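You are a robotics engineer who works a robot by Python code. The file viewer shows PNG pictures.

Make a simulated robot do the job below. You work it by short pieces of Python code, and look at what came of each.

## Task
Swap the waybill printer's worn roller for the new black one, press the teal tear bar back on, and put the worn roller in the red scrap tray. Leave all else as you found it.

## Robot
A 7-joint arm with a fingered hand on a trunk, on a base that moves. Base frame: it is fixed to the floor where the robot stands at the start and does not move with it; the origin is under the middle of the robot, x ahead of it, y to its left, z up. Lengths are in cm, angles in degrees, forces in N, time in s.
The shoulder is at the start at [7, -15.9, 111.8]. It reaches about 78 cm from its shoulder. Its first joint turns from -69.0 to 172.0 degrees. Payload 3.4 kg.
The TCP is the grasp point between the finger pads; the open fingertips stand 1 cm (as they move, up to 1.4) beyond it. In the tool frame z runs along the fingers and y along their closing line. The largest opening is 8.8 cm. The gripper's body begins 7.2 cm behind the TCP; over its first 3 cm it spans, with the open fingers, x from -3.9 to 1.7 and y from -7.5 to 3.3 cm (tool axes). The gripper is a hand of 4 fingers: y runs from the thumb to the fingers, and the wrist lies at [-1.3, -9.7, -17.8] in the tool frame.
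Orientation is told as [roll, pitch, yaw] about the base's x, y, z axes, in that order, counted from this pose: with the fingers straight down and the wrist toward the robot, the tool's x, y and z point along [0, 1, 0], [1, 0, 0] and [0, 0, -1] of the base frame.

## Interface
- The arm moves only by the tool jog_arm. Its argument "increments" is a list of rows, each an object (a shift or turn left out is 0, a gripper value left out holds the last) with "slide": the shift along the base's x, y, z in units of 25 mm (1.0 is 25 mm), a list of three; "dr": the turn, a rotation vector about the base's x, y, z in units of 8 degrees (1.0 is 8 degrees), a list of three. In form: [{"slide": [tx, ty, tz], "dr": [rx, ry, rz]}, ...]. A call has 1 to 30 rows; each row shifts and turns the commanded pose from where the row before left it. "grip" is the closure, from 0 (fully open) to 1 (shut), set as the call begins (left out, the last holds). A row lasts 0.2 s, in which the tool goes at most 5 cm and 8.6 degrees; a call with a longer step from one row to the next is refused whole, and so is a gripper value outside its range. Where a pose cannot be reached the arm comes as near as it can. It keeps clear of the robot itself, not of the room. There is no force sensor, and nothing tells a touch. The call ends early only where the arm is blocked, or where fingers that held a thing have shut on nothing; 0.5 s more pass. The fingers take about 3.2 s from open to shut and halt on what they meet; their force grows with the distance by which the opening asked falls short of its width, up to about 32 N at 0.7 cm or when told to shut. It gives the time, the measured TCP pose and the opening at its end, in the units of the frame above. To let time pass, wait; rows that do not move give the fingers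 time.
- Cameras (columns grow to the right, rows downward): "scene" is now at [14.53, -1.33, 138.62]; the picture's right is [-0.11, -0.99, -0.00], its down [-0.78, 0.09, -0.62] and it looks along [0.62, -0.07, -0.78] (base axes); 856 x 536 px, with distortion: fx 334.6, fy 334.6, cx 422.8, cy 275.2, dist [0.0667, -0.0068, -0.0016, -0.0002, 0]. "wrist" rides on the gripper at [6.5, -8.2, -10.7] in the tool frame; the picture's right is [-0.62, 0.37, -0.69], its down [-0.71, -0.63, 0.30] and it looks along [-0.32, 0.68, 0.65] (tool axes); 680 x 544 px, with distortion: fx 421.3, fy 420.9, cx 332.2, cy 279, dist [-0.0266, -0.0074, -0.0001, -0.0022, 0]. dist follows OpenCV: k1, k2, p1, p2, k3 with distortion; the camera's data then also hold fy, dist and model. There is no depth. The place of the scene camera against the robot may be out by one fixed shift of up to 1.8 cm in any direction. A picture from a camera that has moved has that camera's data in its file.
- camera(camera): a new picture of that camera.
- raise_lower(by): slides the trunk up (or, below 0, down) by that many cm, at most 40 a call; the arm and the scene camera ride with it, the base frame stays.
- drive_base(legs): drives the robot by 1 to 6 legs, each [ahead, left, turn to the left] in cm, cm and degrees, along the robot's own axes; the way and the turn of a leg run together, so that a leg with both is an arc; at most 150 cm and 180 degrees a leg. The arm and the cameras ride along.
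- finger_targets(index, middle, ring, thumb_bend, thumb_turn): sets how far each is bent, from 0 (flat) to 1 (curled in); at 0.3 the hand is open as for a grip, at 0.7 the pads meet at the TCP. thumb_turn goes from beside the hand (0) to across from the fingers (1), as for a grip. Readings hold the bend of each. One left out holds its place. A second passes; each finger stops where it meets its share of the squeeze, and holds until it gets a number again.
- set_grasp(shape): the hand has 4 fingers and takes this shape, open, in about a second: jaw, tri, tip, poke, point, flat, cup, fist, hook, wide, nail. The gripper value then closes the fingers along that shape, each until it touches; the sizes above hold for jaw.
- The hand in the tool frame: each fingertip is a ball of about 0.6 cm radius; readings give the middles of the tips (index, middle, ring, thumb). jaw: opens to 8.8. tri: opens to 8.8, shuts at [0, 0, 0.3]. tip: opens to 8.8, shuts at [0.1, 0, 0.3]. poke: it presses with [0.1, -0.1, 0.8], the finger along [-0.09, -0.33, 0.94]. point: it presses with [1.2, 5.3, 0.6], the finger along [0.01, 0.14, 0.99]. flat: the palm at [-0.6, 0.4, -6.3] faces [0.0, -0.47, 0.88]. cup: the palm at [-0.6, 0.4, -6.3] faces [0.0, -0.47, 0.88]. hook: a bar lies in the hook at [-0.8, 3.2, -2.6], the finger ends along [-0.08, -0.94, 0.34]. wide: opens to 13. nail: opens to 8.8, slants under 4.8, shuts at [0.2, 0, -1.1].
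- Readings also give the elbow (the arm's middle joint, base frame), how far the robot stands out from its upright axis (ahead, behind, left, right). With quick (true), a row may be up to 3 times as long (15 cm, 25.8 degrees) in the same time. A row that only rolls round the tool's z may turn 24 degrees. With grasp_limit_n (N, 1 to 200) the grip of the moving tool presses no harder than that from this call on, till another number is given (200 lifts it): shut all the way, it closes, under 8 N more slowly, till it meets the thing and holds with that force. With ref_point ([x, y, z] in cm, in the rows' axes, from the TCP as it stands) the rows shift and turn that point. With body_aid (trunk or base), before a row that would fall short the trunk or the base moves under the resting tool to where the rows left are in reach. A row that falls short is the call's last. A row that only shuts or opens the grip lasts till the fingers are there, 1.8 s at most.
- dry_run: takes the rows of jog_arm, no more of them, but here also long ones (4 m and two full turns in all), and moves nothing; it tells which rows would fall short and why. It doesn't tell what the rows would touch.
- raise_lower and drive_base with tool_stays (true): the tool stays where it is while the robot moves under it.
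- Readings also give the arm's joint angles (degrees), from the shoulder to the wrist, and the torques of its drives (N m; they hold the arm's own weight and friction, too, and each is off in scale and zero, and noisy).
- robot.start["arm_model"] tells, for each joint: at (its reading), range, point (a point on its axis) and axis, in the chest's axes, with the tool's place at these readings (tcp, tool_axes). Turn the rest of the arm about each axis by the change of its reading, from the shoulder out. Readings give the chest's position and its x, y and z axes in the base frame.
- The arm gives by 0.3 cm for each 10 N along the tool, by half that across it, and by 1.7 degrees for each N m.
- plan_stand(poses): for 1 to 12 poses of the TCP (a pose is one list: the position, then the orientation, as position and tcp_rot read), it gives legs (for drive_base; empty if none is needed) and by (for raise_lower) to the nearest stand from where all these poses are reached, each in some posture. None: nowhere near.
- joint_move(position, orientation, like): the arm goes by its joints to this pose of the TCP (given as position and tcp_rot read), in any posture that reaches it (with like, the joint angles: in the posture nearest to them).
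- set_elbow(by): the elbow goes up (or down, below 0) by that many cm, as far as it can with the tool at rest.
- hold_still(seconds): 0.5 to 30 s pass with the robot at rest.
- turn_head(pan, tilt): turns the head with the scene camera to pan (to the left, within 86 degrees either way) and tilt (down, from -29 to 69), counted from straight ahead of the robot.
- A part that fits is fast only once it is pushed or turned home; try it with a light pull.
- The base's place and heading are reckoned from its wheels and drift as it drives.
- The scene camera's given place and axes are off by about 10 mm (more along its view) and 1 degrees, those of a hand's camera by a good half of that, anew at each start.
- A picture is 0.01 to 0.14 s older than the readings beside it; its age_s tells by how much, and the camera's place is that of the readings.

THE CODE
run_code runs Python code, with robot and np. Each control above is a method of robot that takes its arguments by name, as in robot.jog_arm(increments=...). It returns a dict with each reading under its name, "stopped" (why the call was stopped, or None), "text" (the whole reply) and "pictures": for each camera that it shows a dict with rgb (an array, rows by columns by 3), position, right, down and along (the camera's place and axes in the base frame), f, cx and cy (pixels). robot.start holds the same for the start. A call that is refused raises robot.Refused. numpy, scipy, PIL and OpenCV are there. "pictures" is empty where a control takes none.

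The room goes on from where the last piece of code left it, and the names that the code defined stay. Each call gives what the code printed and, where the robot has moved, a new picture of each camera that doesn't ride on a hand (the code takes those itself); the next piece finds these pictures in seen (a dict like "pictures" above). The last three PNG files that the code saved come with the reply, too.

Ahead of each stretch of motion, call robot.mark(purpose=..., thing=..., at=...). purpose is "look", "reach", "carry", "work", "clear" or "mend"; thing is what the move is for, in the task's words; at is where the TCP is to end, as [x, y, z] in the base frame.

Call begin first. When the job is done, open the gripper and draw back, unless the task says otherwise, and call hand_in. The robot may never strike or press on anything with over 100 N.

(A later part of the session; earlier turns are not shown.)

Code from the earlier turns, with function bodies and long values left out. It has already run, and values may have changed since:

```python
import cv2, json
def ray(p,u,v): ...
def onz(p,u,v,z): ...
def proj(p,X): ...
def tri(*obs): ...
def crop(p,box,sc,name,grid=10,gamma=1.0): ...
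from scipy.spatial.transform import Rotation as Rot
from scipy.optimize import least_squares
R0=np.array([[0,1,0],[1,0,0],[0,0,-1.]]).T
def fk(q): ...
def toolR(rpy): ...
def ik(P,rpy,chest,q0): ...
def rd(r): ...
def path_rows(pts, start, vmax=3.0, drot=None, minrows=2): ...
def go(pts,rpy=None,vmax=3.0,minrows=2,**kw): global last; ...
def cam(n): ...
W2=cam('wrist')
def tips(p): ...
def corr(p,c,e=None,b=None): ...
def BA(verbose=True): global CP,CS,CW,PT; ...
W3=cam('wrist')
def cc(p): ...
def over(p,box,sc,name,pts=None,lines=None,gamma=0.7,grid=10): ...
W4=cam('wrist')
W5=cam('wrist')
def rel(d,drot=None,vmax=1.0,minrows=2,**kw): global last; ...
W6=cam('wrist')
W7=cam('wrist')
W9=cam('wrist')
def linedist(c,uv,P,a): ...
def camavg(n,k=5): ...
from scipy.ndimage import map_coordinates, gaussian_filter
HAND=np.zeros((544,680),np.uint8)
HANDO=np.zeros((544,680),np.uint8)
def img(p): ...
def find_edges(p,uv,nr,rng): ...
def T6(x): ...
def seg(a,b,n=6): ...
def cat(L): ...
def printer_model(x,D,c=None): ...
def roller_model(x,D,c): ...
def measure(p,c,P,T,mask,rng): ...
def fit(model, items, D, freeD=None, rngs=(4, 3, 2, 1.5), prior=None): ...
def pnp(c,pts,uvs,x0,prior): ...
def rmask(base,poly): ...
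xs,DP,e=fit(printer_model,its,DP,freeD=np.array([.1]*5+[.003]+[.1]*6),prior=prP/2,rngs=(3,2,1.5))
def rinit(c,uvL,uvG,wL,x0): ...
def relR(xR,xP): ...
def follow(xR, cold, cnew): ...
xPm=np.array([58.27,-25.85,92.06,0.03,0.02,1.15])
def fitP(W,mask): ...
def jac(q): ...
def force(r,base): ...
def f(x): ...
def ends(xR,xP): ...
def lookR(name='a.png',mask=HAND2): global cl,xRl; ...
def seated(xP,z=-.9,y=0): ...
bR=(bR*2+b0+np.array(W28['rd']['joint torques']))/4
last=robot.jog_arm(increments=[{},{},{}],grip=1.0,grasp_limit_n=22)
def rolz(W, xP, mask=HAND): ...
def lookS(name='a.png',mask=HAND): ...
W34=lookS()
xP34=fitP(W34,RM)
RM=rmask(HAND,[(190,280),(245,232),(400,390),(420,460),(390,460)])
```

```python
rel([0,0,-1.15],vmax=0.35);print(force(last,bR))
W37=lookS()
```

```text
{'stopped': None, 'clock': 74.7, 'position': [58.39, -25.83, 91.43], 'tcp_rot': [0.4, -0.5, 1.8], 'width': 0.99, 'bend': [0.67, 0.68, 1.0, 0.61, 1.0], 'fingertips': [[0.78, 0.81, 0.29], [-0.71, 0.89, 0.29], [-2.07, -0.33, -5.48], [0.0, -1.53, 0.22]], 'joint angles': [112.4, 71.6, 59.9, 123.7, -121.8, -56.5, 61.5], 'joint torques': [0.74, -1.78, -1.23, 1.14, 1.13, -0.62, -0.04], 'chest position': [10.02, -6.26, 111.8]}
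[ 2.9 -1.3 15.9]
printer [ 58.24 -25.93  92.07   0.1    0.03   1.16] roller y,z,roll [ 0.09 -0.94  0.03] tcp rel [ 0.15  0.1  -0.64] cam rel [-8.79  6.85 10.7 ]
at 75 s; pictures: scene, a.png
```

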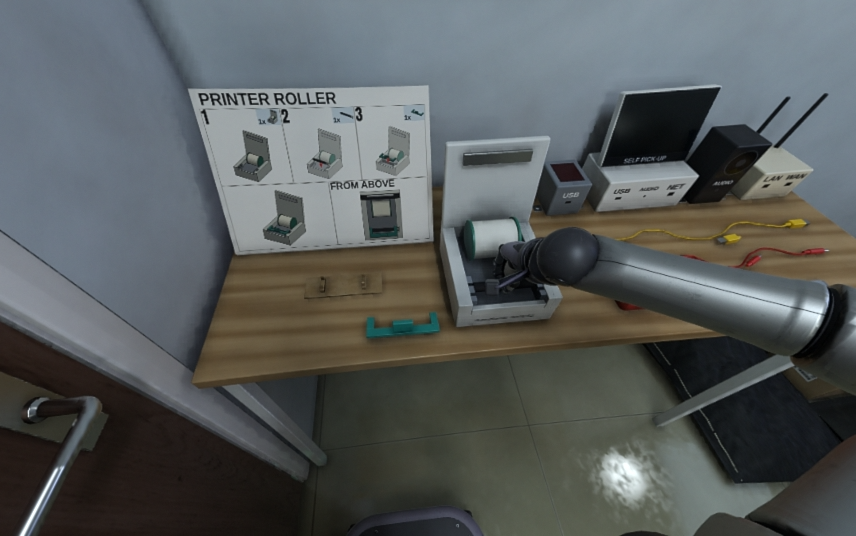

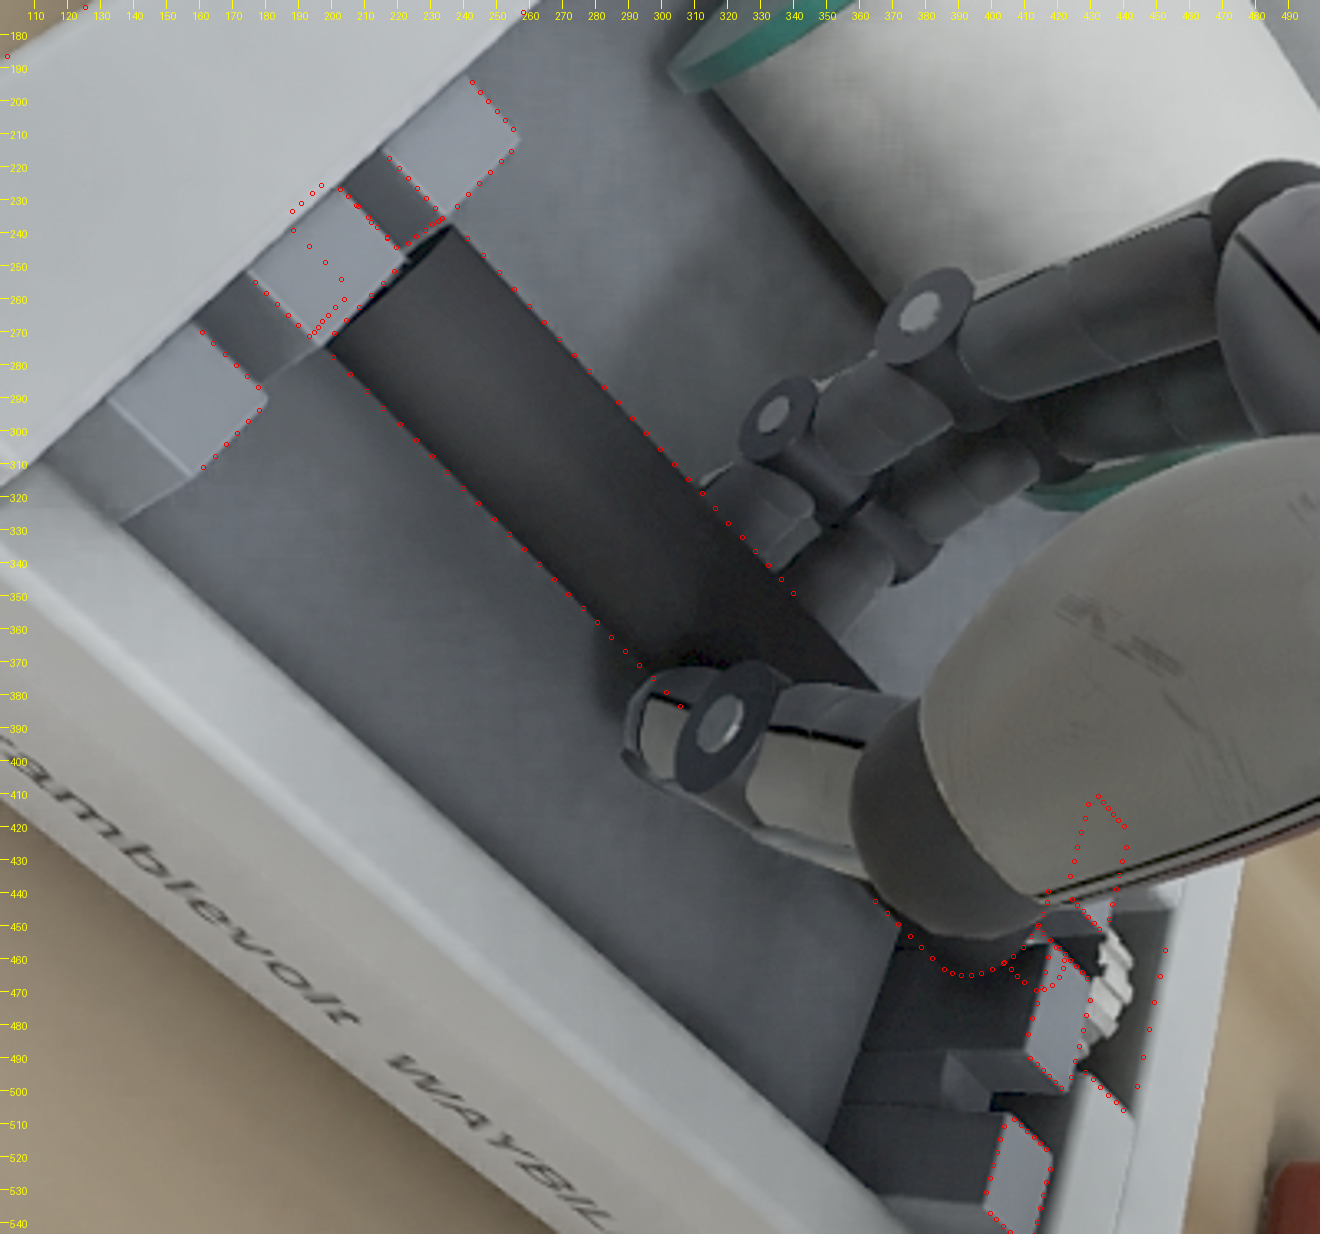

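```python
robot.mark(purpose='clear',thing='new black roller',at=[58.35,-25.9,91.7])
rel([0,0,.95],vmax=0.5)
last=robot.jog_arm(increments=[{},{},{}],grip=0.58);rd(last)
W38=lookS('c.png',HANDO)
def bar_model(x,D,c=None):
    xf,xr,xa,yo,yi,zt,zb,tr,ty,tz=D
    L=[seg((xf,-8.5,zb),(xf,8.5,zb),40),seg((xr,2,zt),(xr,5.4,zt),10),seg((xr,-2,zt),(xr,-5.4,zt),8),seg((xr,yi,zt),(xa,yi,zt),10),seg((xa,yi,zt),(xa,yo,zt),8),
       seg((xf,yo,zt),(xa,yo,zt),12),seg((xf-.4,-yo,zt),(xa,-yo,zt),22),seg((xa,-yi,zt),(xa,-yo,zt),5),seg((tr,-ty,tz),(tr,ty+.3,tz),8),seg((xf,-yo,zb),(xf,-yo,zt),3)]
    P,T=cat(L);R,t=T6(x);return P@R.T+t,T@R.T
mp={'L1':(-3.47,5.56),'L2':(-2.44,5.56),'L3':(-1.73,5.56),'L5':(.34,5.56),'L6':(1.87,5.56),'R1':(-3.47,-5.56),'R2':(-2.44,-5.56),'R3':(-1.73,-5.56)}
xBA=least_squares(lambda x:(np.array([(*v,0) for v in mp.values()])@T6(x)[0].T+x[:3]-np.array([PT[k] for k in mp])).ravel(),xPm).x;print(xBA)
print({k:(T6(xBA)[0].T@(PT[k]-xBA[:3])).round(2) for k in PT if k[:3] in('bar','tab')})
DB=[-3.22,-1.3,1.6,6.41,5.2,.42,0,-1.8,1.75,2.36]
Z=np.zeros_like(HAND)
xs,DB,e=fit(bar_model,[(W2,CP['W2'],HANDO,xBA),(W3,CP['W3'],HANDO,xBA),(W4,CP['W4'],HANDO,xBA)],DB,freeD=np.array([.03,.1,.1,.05,.1,.03,.03,.05,.001,.05]),prior=np.array([.02,.02,.02,.1,.1,.1]),rngs=(3,2,1.5))
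print([(x-xBA).round(2) for x in xs],DB.round(2),e)
def relB(xB,xP):
    R,t=T6(xP);g=np.array([-2.1,0,0])
    return np.r_[R.T@(T6(xB)[0]@g+xB[:3]-t)-g,np.degrees(Rot.from_matrix(R.T@T6(xB)[0]).as_rotvec())].round(2)
prB=np.array([1,1,1,3,3,3])
def fitB(W,x0,mask=HAND,rngs=(8,6,4,3,2,1.5)): return fit(bar_model,[(W,cc(W),mask,x0)],DB,prior=prB,rngs=rngs)[0][0]
xB5=fitB(W5,follow(xs[2],CP['W4'],cc(W5)));xB6=fitB(W6,follow(xB5,cc(W5),cc(W6)))
BM=rmask(HAND,[(152,262),(236,180),(262,210),(330,320),(402,450),(392,486),(376,486)])
xP6=fitP(W6,BM);print('W6',xP6.round(2),relB(xB6,xP6))
xB9=fitB(W9,follow(xB6,cc(W6),cc(W9)),HANDO);print('on table',xB9.round(2))
print('grip point',T6(xB9)[0]@[-2.2,0,1.55]+xB9[:3])
over(W6,(80,150,440,500),3.2,'a.png',np.vstack([bar_model(xB6,DB)[0],printer_model(xP6,DP)[0]]))
over(W9,(80,150,440,500),3.2,'b.png',bar_model(xB9,DB)[0])
```

```text
{'stopped': None, 'clock': 75.5, 'position': [58.37, -25.82, 91.73], 'tcp_rot': [0.4, 0.2, 1.9], 'width': 1.04, 'bend': [0.67, 0.68, 1.0, 0.6, 1.0], 'fingertips': [[0.78, 0.81, 0.29], [-1.1, 0.95, 0.32], [-2.07, -0.33, -5.48], [0.0, -1.53, 0.22]], 'joint angles': [113.0, 71.6, 60.0, 123.9, -120.8, -57.1, 61.0], 'joint torques': [6.62, -1.53, 4.08, -0.16, 0.14, -0.46, -0.09], 'chest position': [10.17, -6.18, 111.77]}
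{'stopped': None, 'clock': 77.3, 'position': [58.2, -25.85, 91.55], 'tcp_rot': [0.4, 0.1, 1.8], 'width': 3.69, 'bend': [0.53, 0.53, 0.95, 0.52, 1.0], 'fingertips': [[0.66, 2.43, 0.28], [-0.76, 2.52, 0.39], [-2.09, -0.63, -4.71], [-0.02, -2.55, 0.2]], 'joint angles': [112.9, 71.7, 59.9, 123.9, -120.9, -57.2, 61.2], 'joint torques': [7.69, -2.19, 5.62, -0.4, -0.26, 0.23, 0.02], 'chest position': [10.15, -6.23, 111.79]}
printer [ 58.32 -25.98  91.99   0.09   0.06   1.22] roller y,z,roll [-0.07 -0.93 -0.07] tcp rel [-0.11  0.13 -0.44] cam rel [-8.71  6.83 10.83]
[ 58.237 -25.836  92.077   0.001  -0.026   1.119]
{'barFR': array([-3.16, -6.44,  0.39]), 'barFL': array([-3.16,  6.39,  0.39]), 'barBL': array([1.62, 6.4 , 0.39]), 'barBLi': array([1.6 , 5.16, 0.39]), 'barBR': array([ 1.62, -6.47,  0.39]), 'barBRi': array([ 1.63, -5.29,  0.39]), 'barCL': array([-1.28,  5.17,  0.39]), 'tabFL': array([-2.65,  1.64,  2.33]), 'tabFR': array([-2.61, -1.81,  2.33]), 'tabBL': array([-1.81,  1.68,  2.33]), 'tabBR': array([-1.79, -1.83,  2.33])}
[array([-0.01, -0.04,  0.01,  0.  , -0.1 , -0.06]), array([ 0.05, -0.  , -0.03,  0.02,  0.02, -0.07]), array([-0.01,  0.02,  0.  , -0.01,  0.04, -0.05])] [-3.21 -1.42  1.57  6.5   5.13  0.45 -0.05 -1.81  1.75  2.34] 0.21
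W6 [ 58.09 -25.89  92.12   0.06   0.03   1.16] [-0.29  0.05  3.33  3.    3.52  1.63]
on table [55.89 -7.64 84.53 -8.04 12.91 -4.7 ]
grip point [54.11  -7.227 86.5  ]
at 77 s; pictures: scene, c.png, a.png, b.png
```

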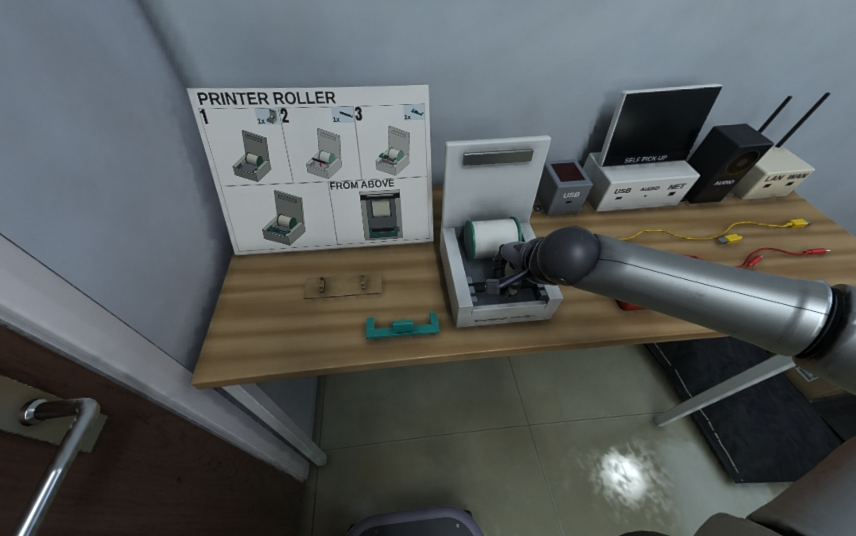

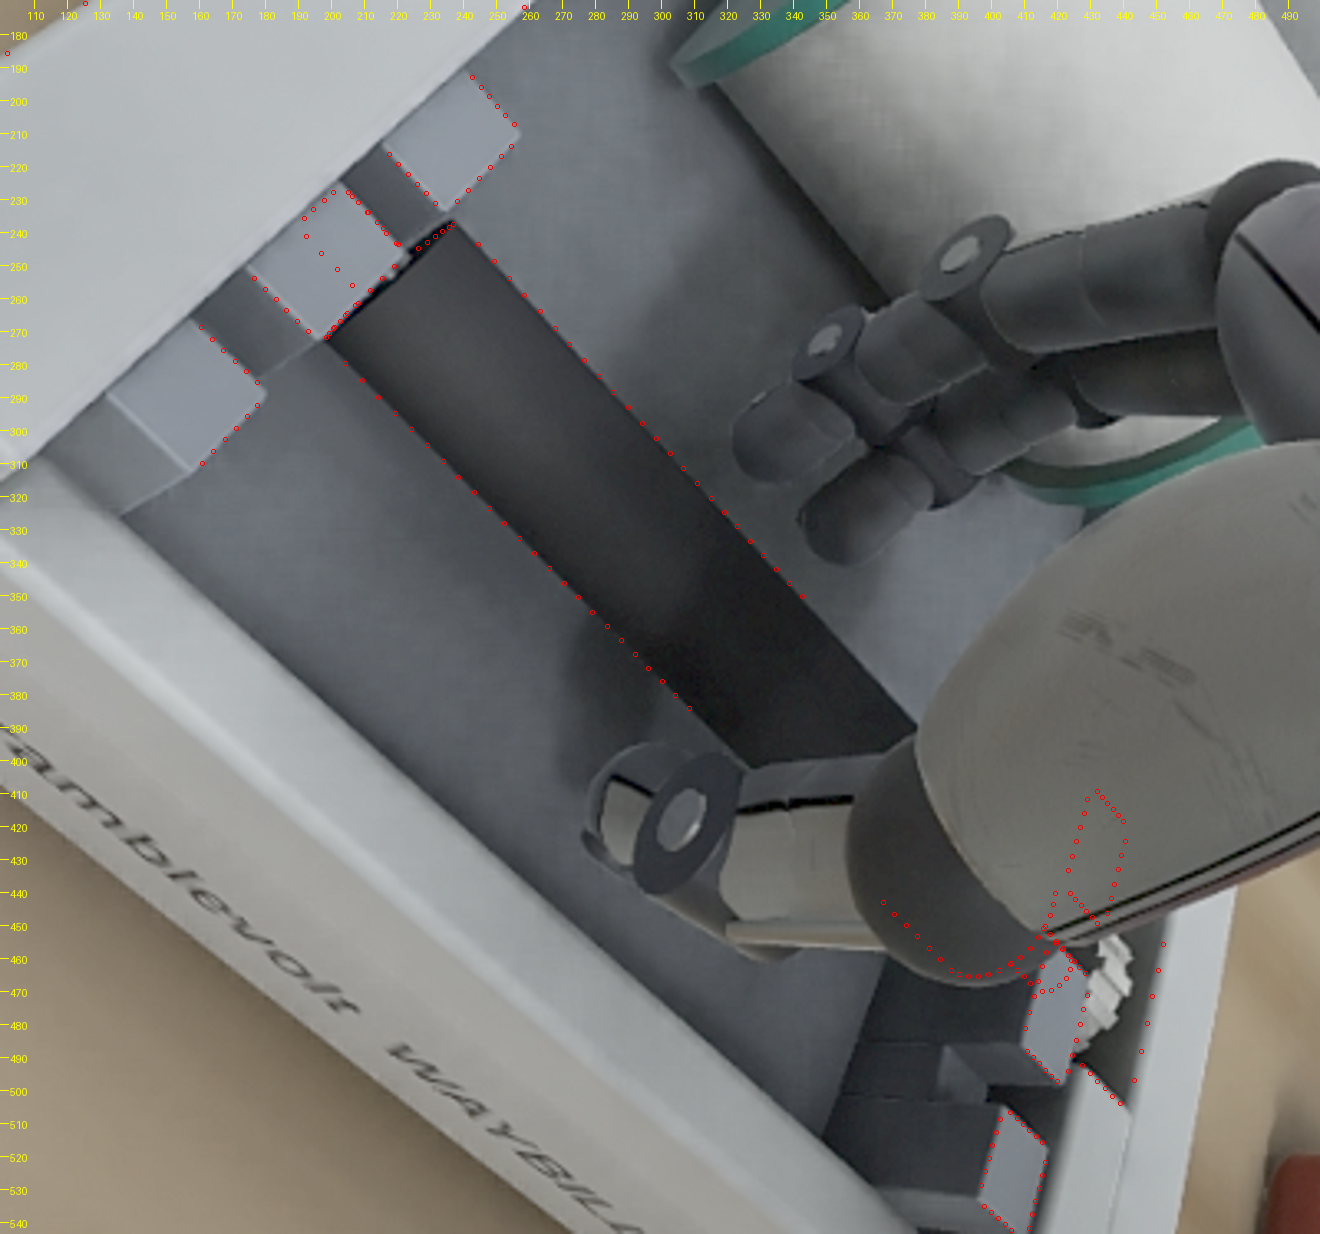

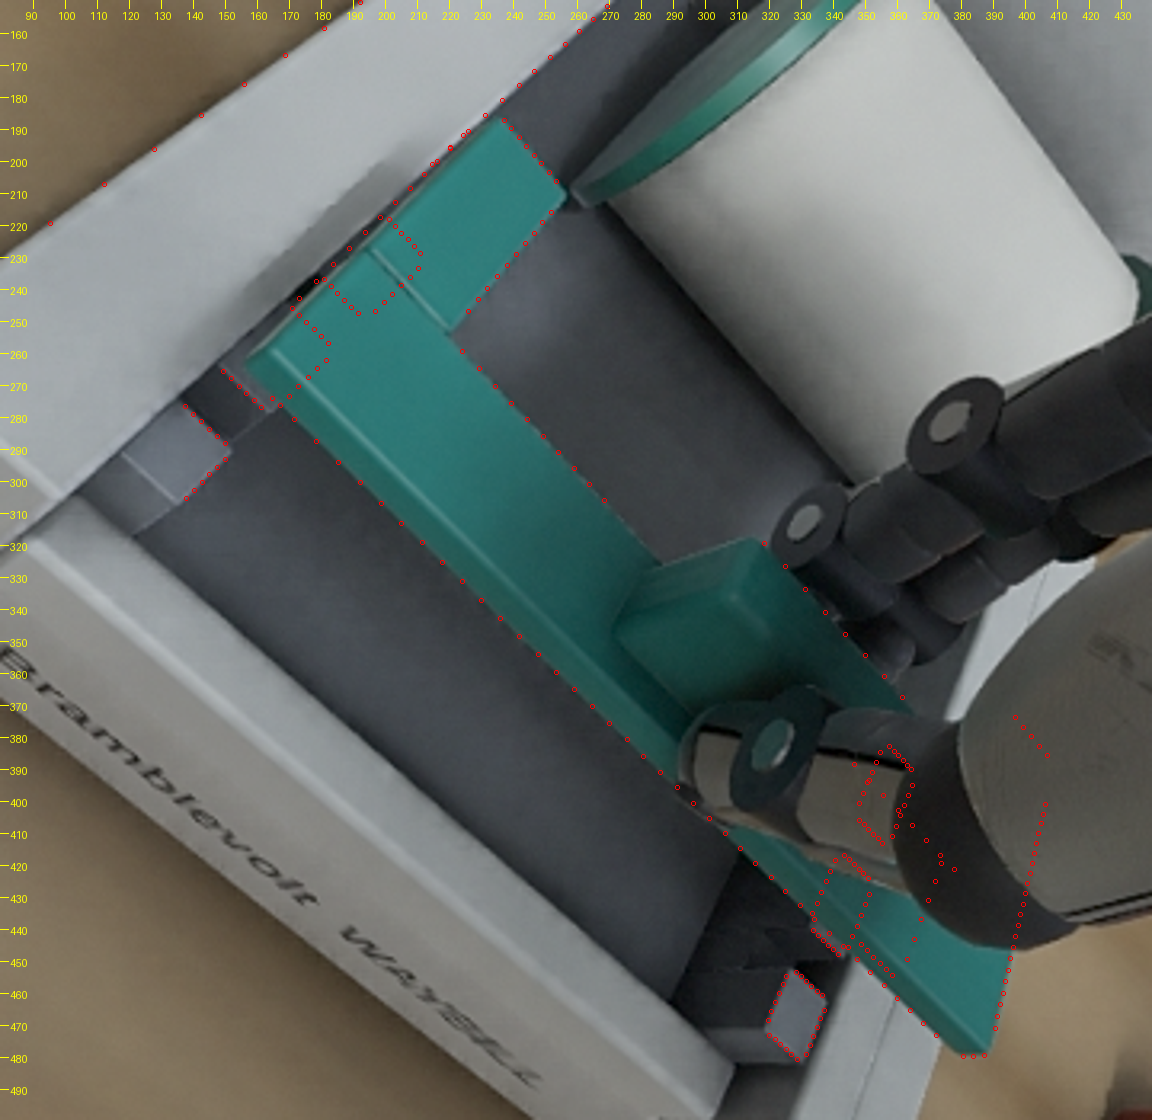

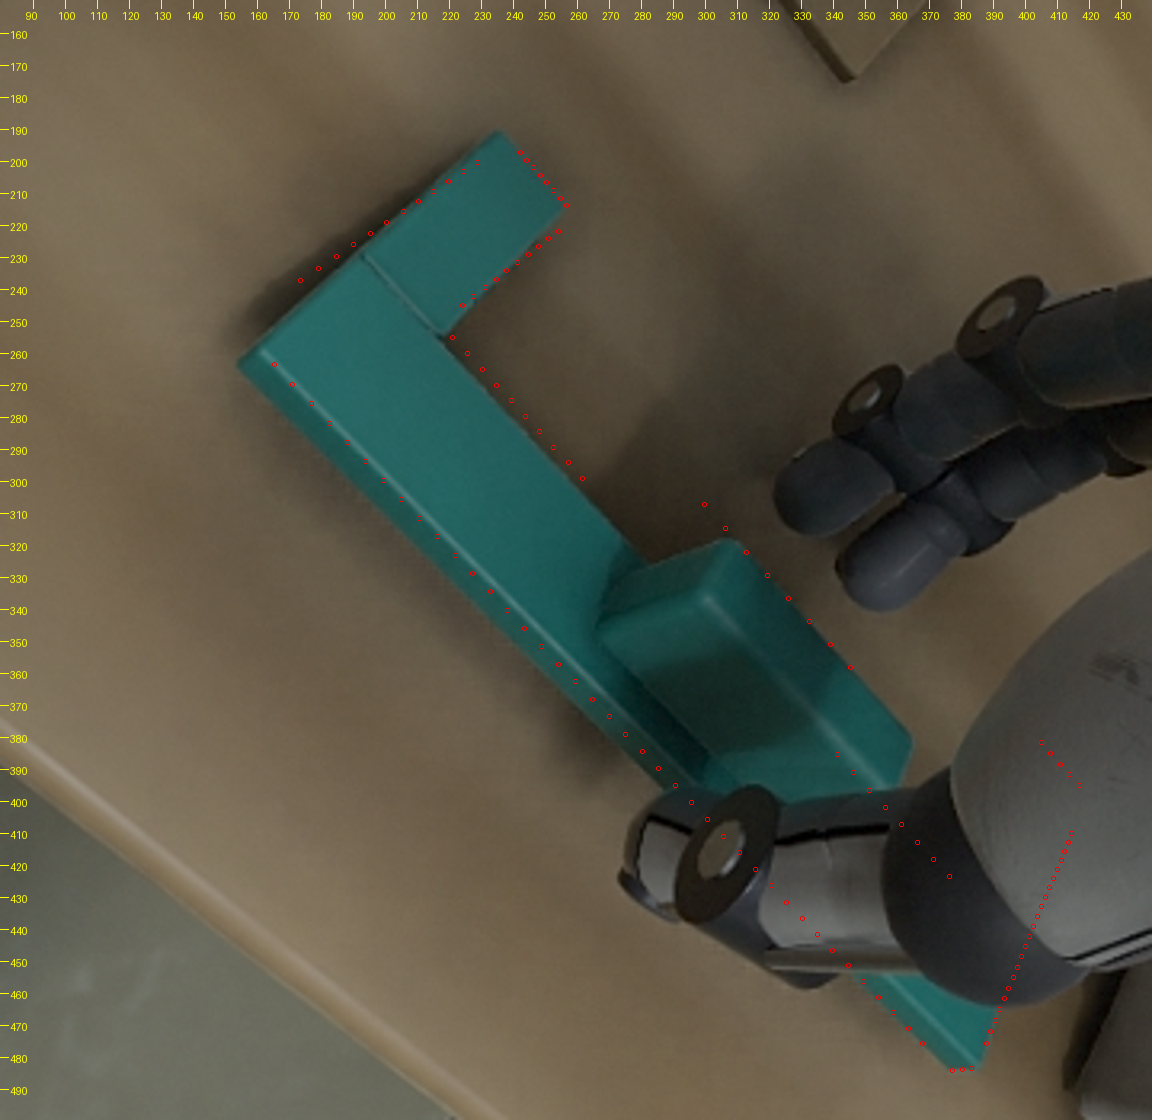

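```python
from scipy.spatial import ConvexHull
def teal(p):
    q={k:v for k,v in p.items() if k!='g'};a=p['rgb'].astype(float)
    t=gaussian_filter((a[...,1]+a[...,2])/2-a[...,0],0.6)/255
    q['g']=np.stack([t,t*0,t*0],-1);return q
def boxes(D):
    xf,xr,xa,yo,yi,zt,zb,tf,tr,ty,tz=D
    return [(xf,xr,-yo,yo,zb,zt),(xr,xa,yi,yo,zb,zt),(xr,xa,-yo,-yi,zb,zt),(tf,tr,-ty,ty,zt,tz)]
def verts(b): return np.array([(x,y,z) for x in b[:2] for y in b[2:4] for z in b[4:]])
def make_bar(x,D,c):
    R,t=T6(x);V=[verts(b) for b in boxes(D)];U=[proj(c,v@R.T+t) for v in V];H=[ConvexHull(u).vertices for u in U];S=[]
    for k,(u,h) in enumerate(zip(U,H)):
        for i,j in zip(h,np.roll(h,-1)):
            L=np.linalg.norm(u[i]-u[j])
            for s_ in np.arange(3.5,L-3,3)/L:
                w=u[i]+s_*(u[j]-u[i])
                if all(cv2.pointPolygonTest(U[m][H[m]].astype(np.float32),(float(w[0]),float(w[1])),True)<-3 for m in range(4) if m!=k): S.append((k,i,j,s_))
    S=np.array(S);k,i,j=S[:,:3].astype(int).T;s_=S[:,3:]
    def model(x,D,c=None):
        R,t=T6(x);V=np.array([verts(b) for b in boxes(D)]);A,B=V[k,i],V[k,j]
        return (A+s_*(B-A))@R.T+t,((B-A)/np.linalg.norm(B-A,axis=1)[:,None])@R.T
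    return model
def fitBs(items,D,freeD=None,priors=None,rngs=(5,3,2.5,2.5)):
    xs=[np.array(i[3],float) for i in items];x00=[x.copy() for x in xs];D=np.array(D,float);D0=D.copy();N=len(xs);Q=[teal(i[0]) for i in items]
    for rng in rngs:
        ms=[make_bar(x,D,i[1]) for x,i in zip(xs,items)]
        M=[measure(q,i[1],*m(x,D),i[2],rng) for q,i,m,x in zip(Q,items,ms,xs)]
        def f(z):
            DD=z[6*N:] if freeD is not None else D;r=[]
            for k in range(N):
                e,nr,ok=M[k];r+=[(((proj(items[k][1],ms[k](z[6*k:6*k+6],DD)[0])-e)*nr).sum(1))[ok]/.4,(z[6*k:6*k+6]-x00[k])/(priors[k] if priors else prB)]
            if freeD is not None: r.append((DD-D0)/freeD)
            return np.concatenate(r)
        so=least_squares(f,np.concatenate(xs+([D] if freeD is not None else [])),loss='soft_l1')
        xs=[so.x[6*k:6*k+6] for k in range(N)]
        if freeD is not None: D=so.x[6*N:]
    return xs,D,round(float(np.mean(np.abs(so.fun))*.4),2)
KB=[(-3.16,6.4,.39),(1.62,6.42,.39),(1.6,5.2,.39),(-1.28,5.2,.39),(-2.63,1.7,2.33),(-3.16,-6.42,.39)]
rig=lambda W:follow(xBA,CP['W4'],cc(W))
i9=pnp(cc(W9),KB,[(160,258),(235.5,190),(256,213),(217.5,255.5),(299.5,335.5),(386,483.5)],rig(W9),prB*2)
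i7=pnp(cc(W7),KB,[(164.5,256),(235,187),(256,211),(220,252),(308.5,332),(390,480)],rig(W7),prB*2)
i6=pnp(cc(W6),KB,[(163.5,257.5),(235.5,186),(257,210.5),(220,253),(308,333.5),(389,478.5)],rig(W6),prB*2)
print(i9,i7,relB(i6,xP6))
DB=[-3.2,-1.3,1.6,6.44,5.2,.42,0,-2.7,-1.8,1.8,2.36]
tight=np.array([.03,.03,.03,.12,.12,.12])
xs,DB,e=fitBs([(W2,CP['W2'],HANDO,xBA),(W3,CP['W3'],HANDO,xBA),(W4,CP['W4'],HANDO,xBA),(W5,cc(W5),HAND,rig(W5)),(W6,cc(W6),HAND,i6),(W7,cc(W7),HAND,i7),(W9,cc(W9),HANDO,i9)],DB,freeD=np.array([.05]*11),priors=[tight]*3+[prB]*4)
print(DB.round(2),e);print([(x-xBA).round(2) for x in xs[:4]],relB(xs[4],xP6),xs[5],xs[6]);xB9=xs[6]
print('grip point',T6(xB9)[0]@[-2.2,0,1.55]+xB9[:3])
over(W6,(80,150,440,500),3.2,'a.png',make_bar(xs[4],DB,cc(W6))(xs[4],DB)[0])
over(W9,(80,150,440,500),3.2,'b.png',make_bar(xB9,DB,cc(W9))(xB9,DB)[0])
```

```text
[55.421 -7.514 85.237  0.385 15.084  0.807] [55.433 -7.285 86.741  2.417 18.171  1.926] [-0.31 -0.01  3.38  2.67  3.79  1.39]
[-3.17 -1.41  1.57  6.46  5.21  0.44 -0.06 -2.7  -1.83  1.75  2.4 ] 0.1
[array([-0.05, -0.07,  0.06,  0.17, -0.02,  0.02]), array([ 0.03, -0.08, -0.02,  0.26,  0.06, -0.02]), array([-0.02, -0.06, -0.  ,  0.18, -0.09, -0.02]), array([-0.11, -0.02, -0.12,  0.31,  0.12,  0.07])] [-0.26 -0.07  3.25  2.76  3.06  1.42] [55.488 -7.338 86.609  2.221 17.66   1.77 ] [55.472 -7.564 85.118  0.124 14.479  0.544]
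grip point [53.73  -7.587 87.169]
at 77 s; pictures: a.png, b.png
```

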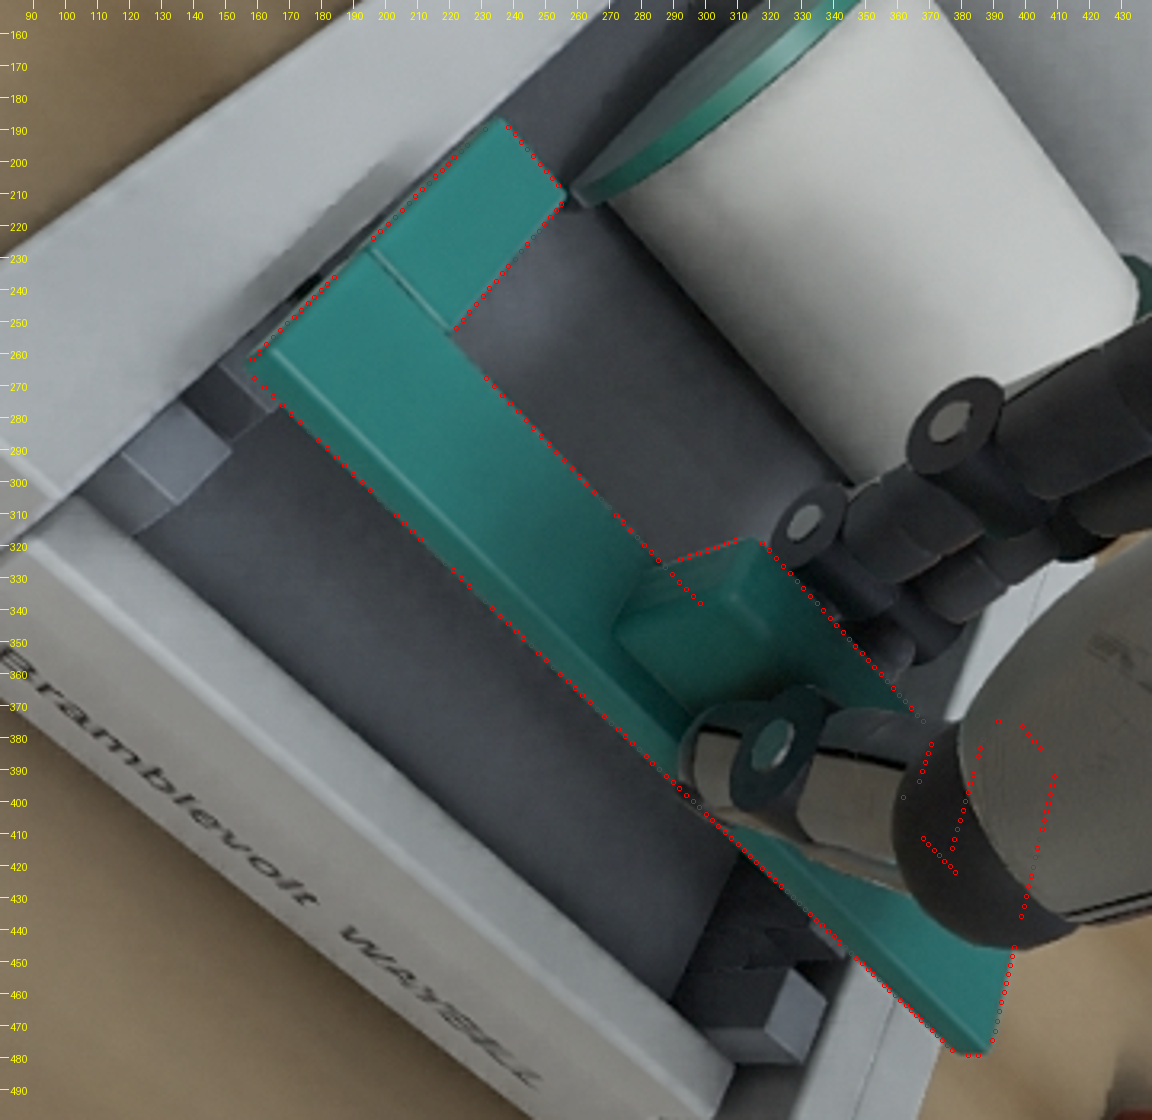

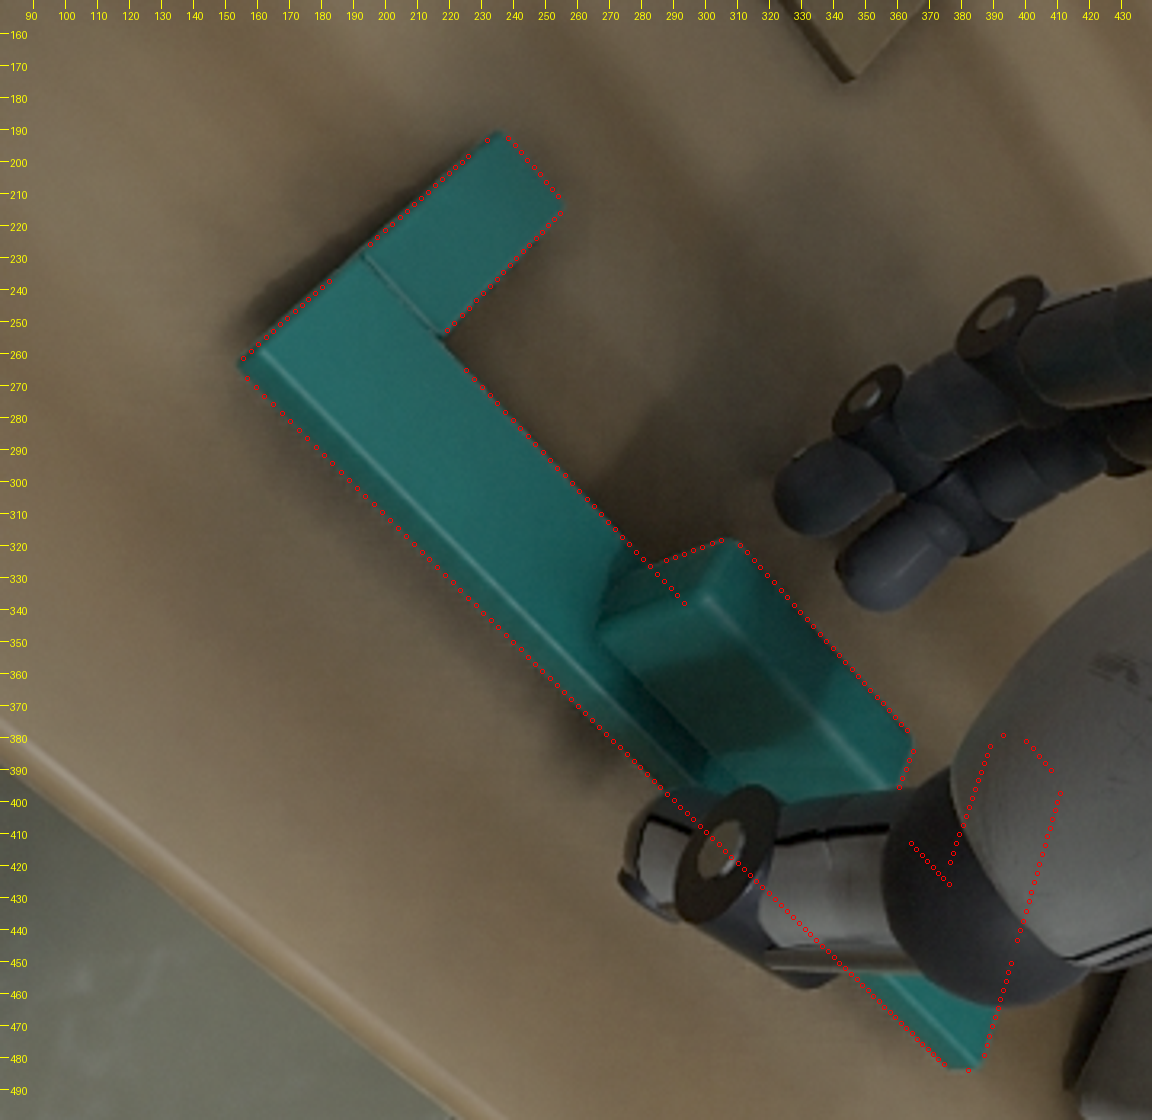

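```python
G=T6(xB9)[0]@[-2.05,0,1.5]+xB9[:3];print(G)
robot.mark(purpose='reach',thing='teal tear bar',at=G.round(1).tolist())
go([[58.2,-25.85,97],[G[0]+1.6,G[1],96.5],G+[0.02,0,0.1]],[0,10.5,0.7],vmax=3.0)
W39=camavg('wrist',3)
xs,_,e=fitBs([(W39,cc(W39),HANDO,xB9)],DB,rngs=(9,6,3,2.5));xB39=xs[0];print(xB39,e,'tcp in bar',T6(xB39)[0].T@(last['position']-xB39[:3]))
over(W39,(80,150,440,500),3.2,'a.png',make_bar(xB39,DB,cc(W39))(xB39,DB)[0])
```

```text
[53.863 -7.585 87.083]
{'stopped': None, 'clock': 80.9, 'position': [54.02, -7.69, 87.12], 'tcp_rot': [-0.3, 10.6, 0.4], 'width': 3.69, 'bend': [0.53, 0.53, 0.95, 0.52, 1.0], 'fingertips': [[0.66, 2.43, 0.28], [-0.76, 2.52, 0.39], [-2.09, -0.63, -4.71], [-0.02, -2.55, 0.2]], 'joint angles': [105.4, 33.8, 63.5, 119.9, -115.9, -67.7, 93.0], 'joint torques': [9.83, -0.19, 5.22, -0.46, -0.34, 0.02, 0.05], 'chest position': [10.19, -6.16, 111.76]}
[55.415 -7.613 85.176  0.152 14.453  0.508] 0.07 tcp in bar [-1.837 -0.058  1.534]
at 81 s; pictures: scene, a.png
```

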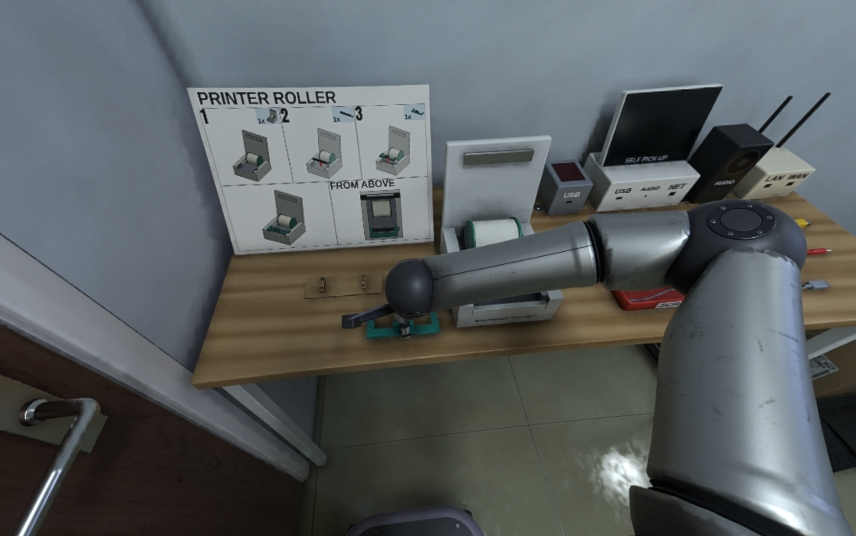

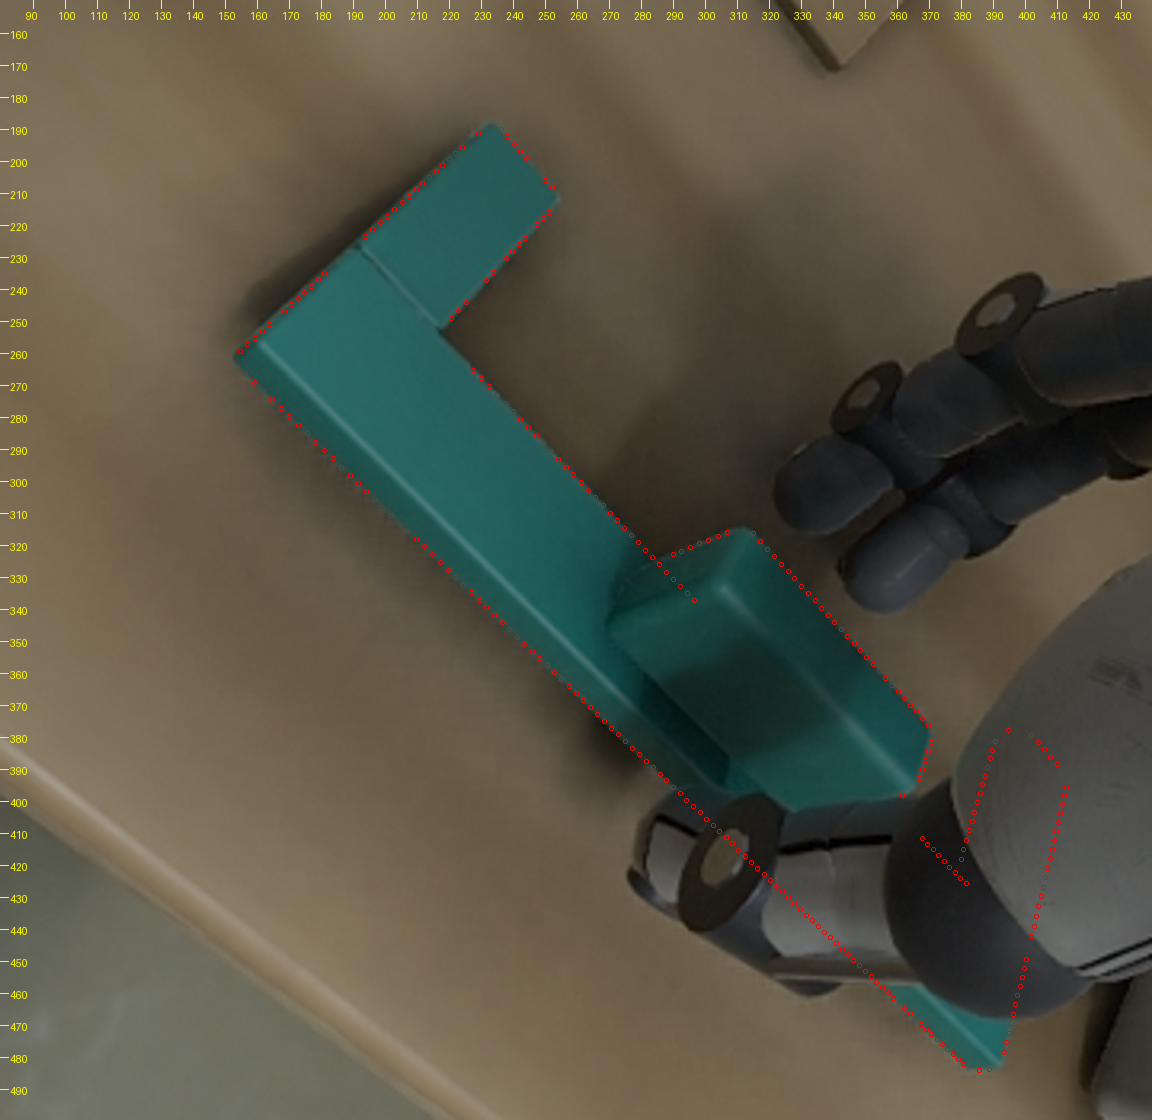

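```python
last=robot.jog_arm(increments=[{'slide':[-.06,0,.02]},{},{}],grip=1.0,grasp_limit_n=28);rd(last)
W40=camavg('wrist',3)
xs,_,e=fitBs([(W40,cc(W40),HAND,xB39)],DB,rngs=(12,9,6,3,2.5));xB40=xs[0];print(xB40,e,'tcp in bar',T6(xB40)[0].T@(last['position']-xB40[:3]))
over(W40,(80,150,440,500),3.2,'a.png',make_bar(xB40,DB,cc(W40))(xB40,DB)[0])
def tcp_for(xB,xP,dz):
    Rd=T6(xP)[0]@T6(xB)[0].T
    return Rd@(np.array(last['position'])-xB[:3])+xP[:3]+[0,0,dz],Rot.from_matrix(Rd@toolR(last['tcp_rot'])@R0.T).as_euler('xyz',degrees=True)
print(tcp_for(xB40,xPm,2.2))
```

```text
{'stopped': None, 'clock': 82.0, 'position': [53.94, -7.71, 87.28], 'tcp_rot': [-0.3, 10.5, 0.4], 'width': 1.43, 'bend': [0.65, 0.65, 0.95, 0.61, 1.0], 'fingertips': [[0.67, 0.98, 0.4], [-0.66, 1.21, 0.31], [-2.09, -0.63, -4.71], [0.0, -1.46, 0.17]], 'joint angles': [105.5, 33.9, 63.5, 120.1, -115.9, -67.8, 93.1], 'joint torques': [10.5, -0.08, 5.25, -0.76, -0.24, 0.01, -0.01], 'chest position': [10.18, -6.16, 111.77]}
[55.718 -7.345 85.15   0.172 14.361  1.359] 0.07 tcp in bar [-2.259 -0.311  1.622]
(array([ 56.019, -26.207,  95.883]), array([-0.37 , -3.842,  0.176]))
at 82 s; pictures: scene, a.png
```

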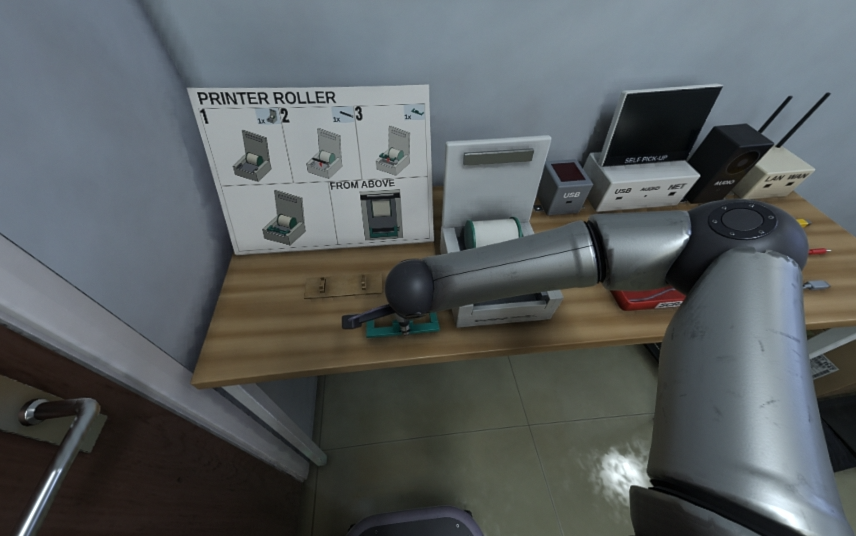

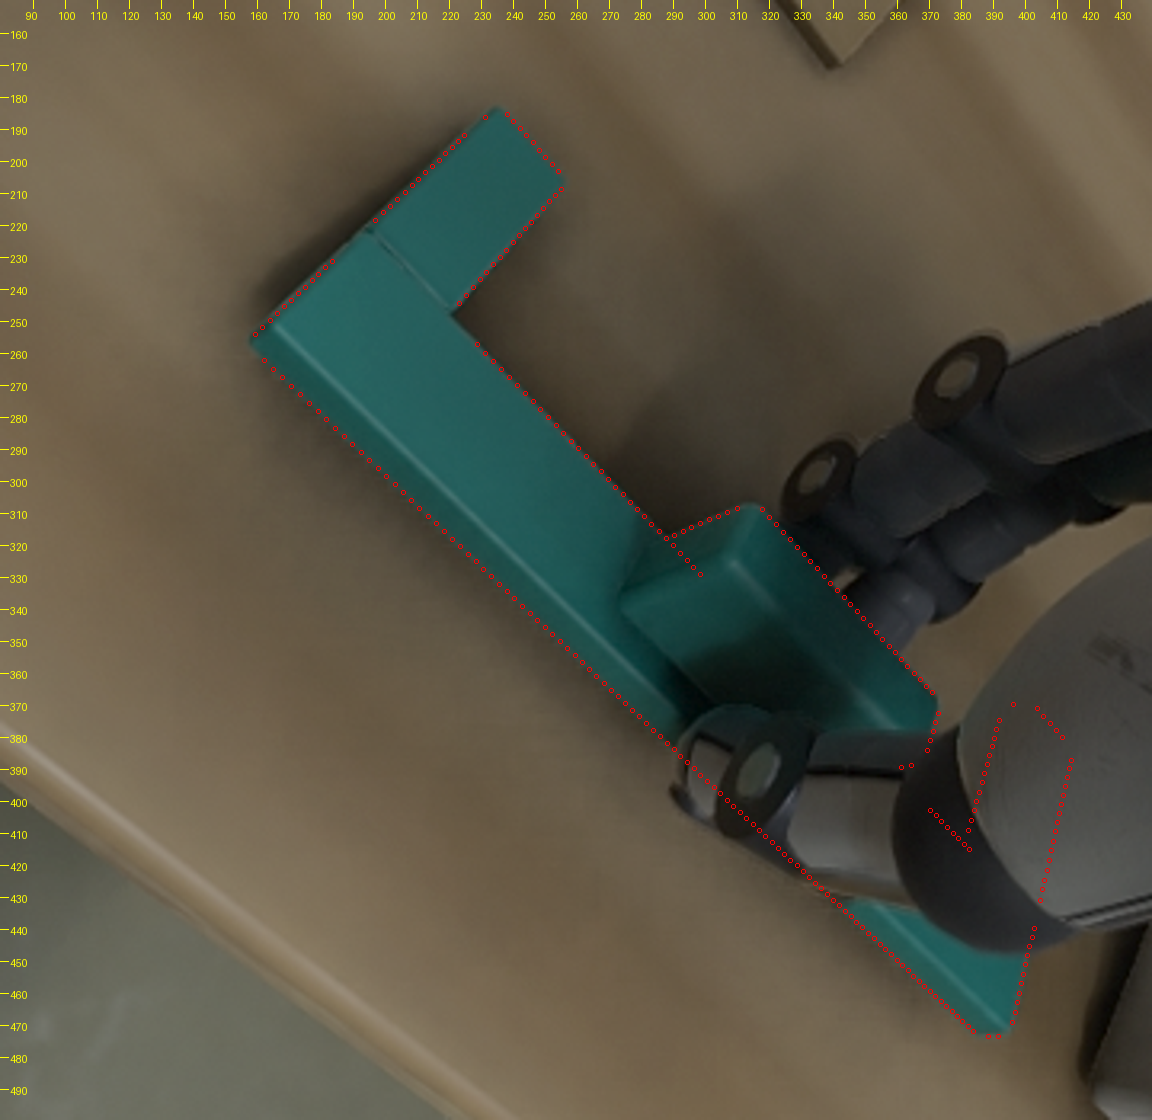

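```python
last=robot.jog_arm(increments=[{},{}],grip=1.0);rd(last)
W40=camavg('wrist',3)
xs,_,e=fitBs([(W40,cc(W40),HAND,xB40)],DB,rngs=(12,9,6,3,2.5));xB40=xs[0];print(xB40,e,'tcp in bar',T6(xB40)[0].T@(last['position']-xB40[:3]))
over(W40,(80,150,440,500),3.2,'a.png',make_bar(xB40,DB,cc(W40))(xB40,DB)[0])
print(tcp_for(xB40,xPm,2.2))
```

```text
{'stopped': None, 'clock': 83.1, 'position': [53.99, -7.74, 87.35], 'tcp_rot': [-0.5, 10.4, 0.5], 'width': 0.18, 'bend': [0.7, 0.68, 0.98, 0.65, 1.0], 'fingertips': [[0.65, 0.46, 0.42], [-0.75, 0.81, 0.36], [-2.13, -0.59, -5.14], [-0.03, -1.11, 0.17]], 'joint angles': [105.6, 33.9, 63.6, 120.2, -116.0, -67.8, 93.1], 'joint torques': [9.83, 0.73, 4.49, -0.43, -0.14, -0.03, 0.02], 'chest position': [10.16, -6.15, 111.77]}
[55.576 -7.293 85.25  -0.717 15.04   6.523] 0.09 tcp in bar [-2.116 -0.258  1.607]
(array([ 56.16 , -26.151,  95.867]), array([ 0.961, -4.558, -4.839]))
at 83 s; pictures: scene, a.png
```

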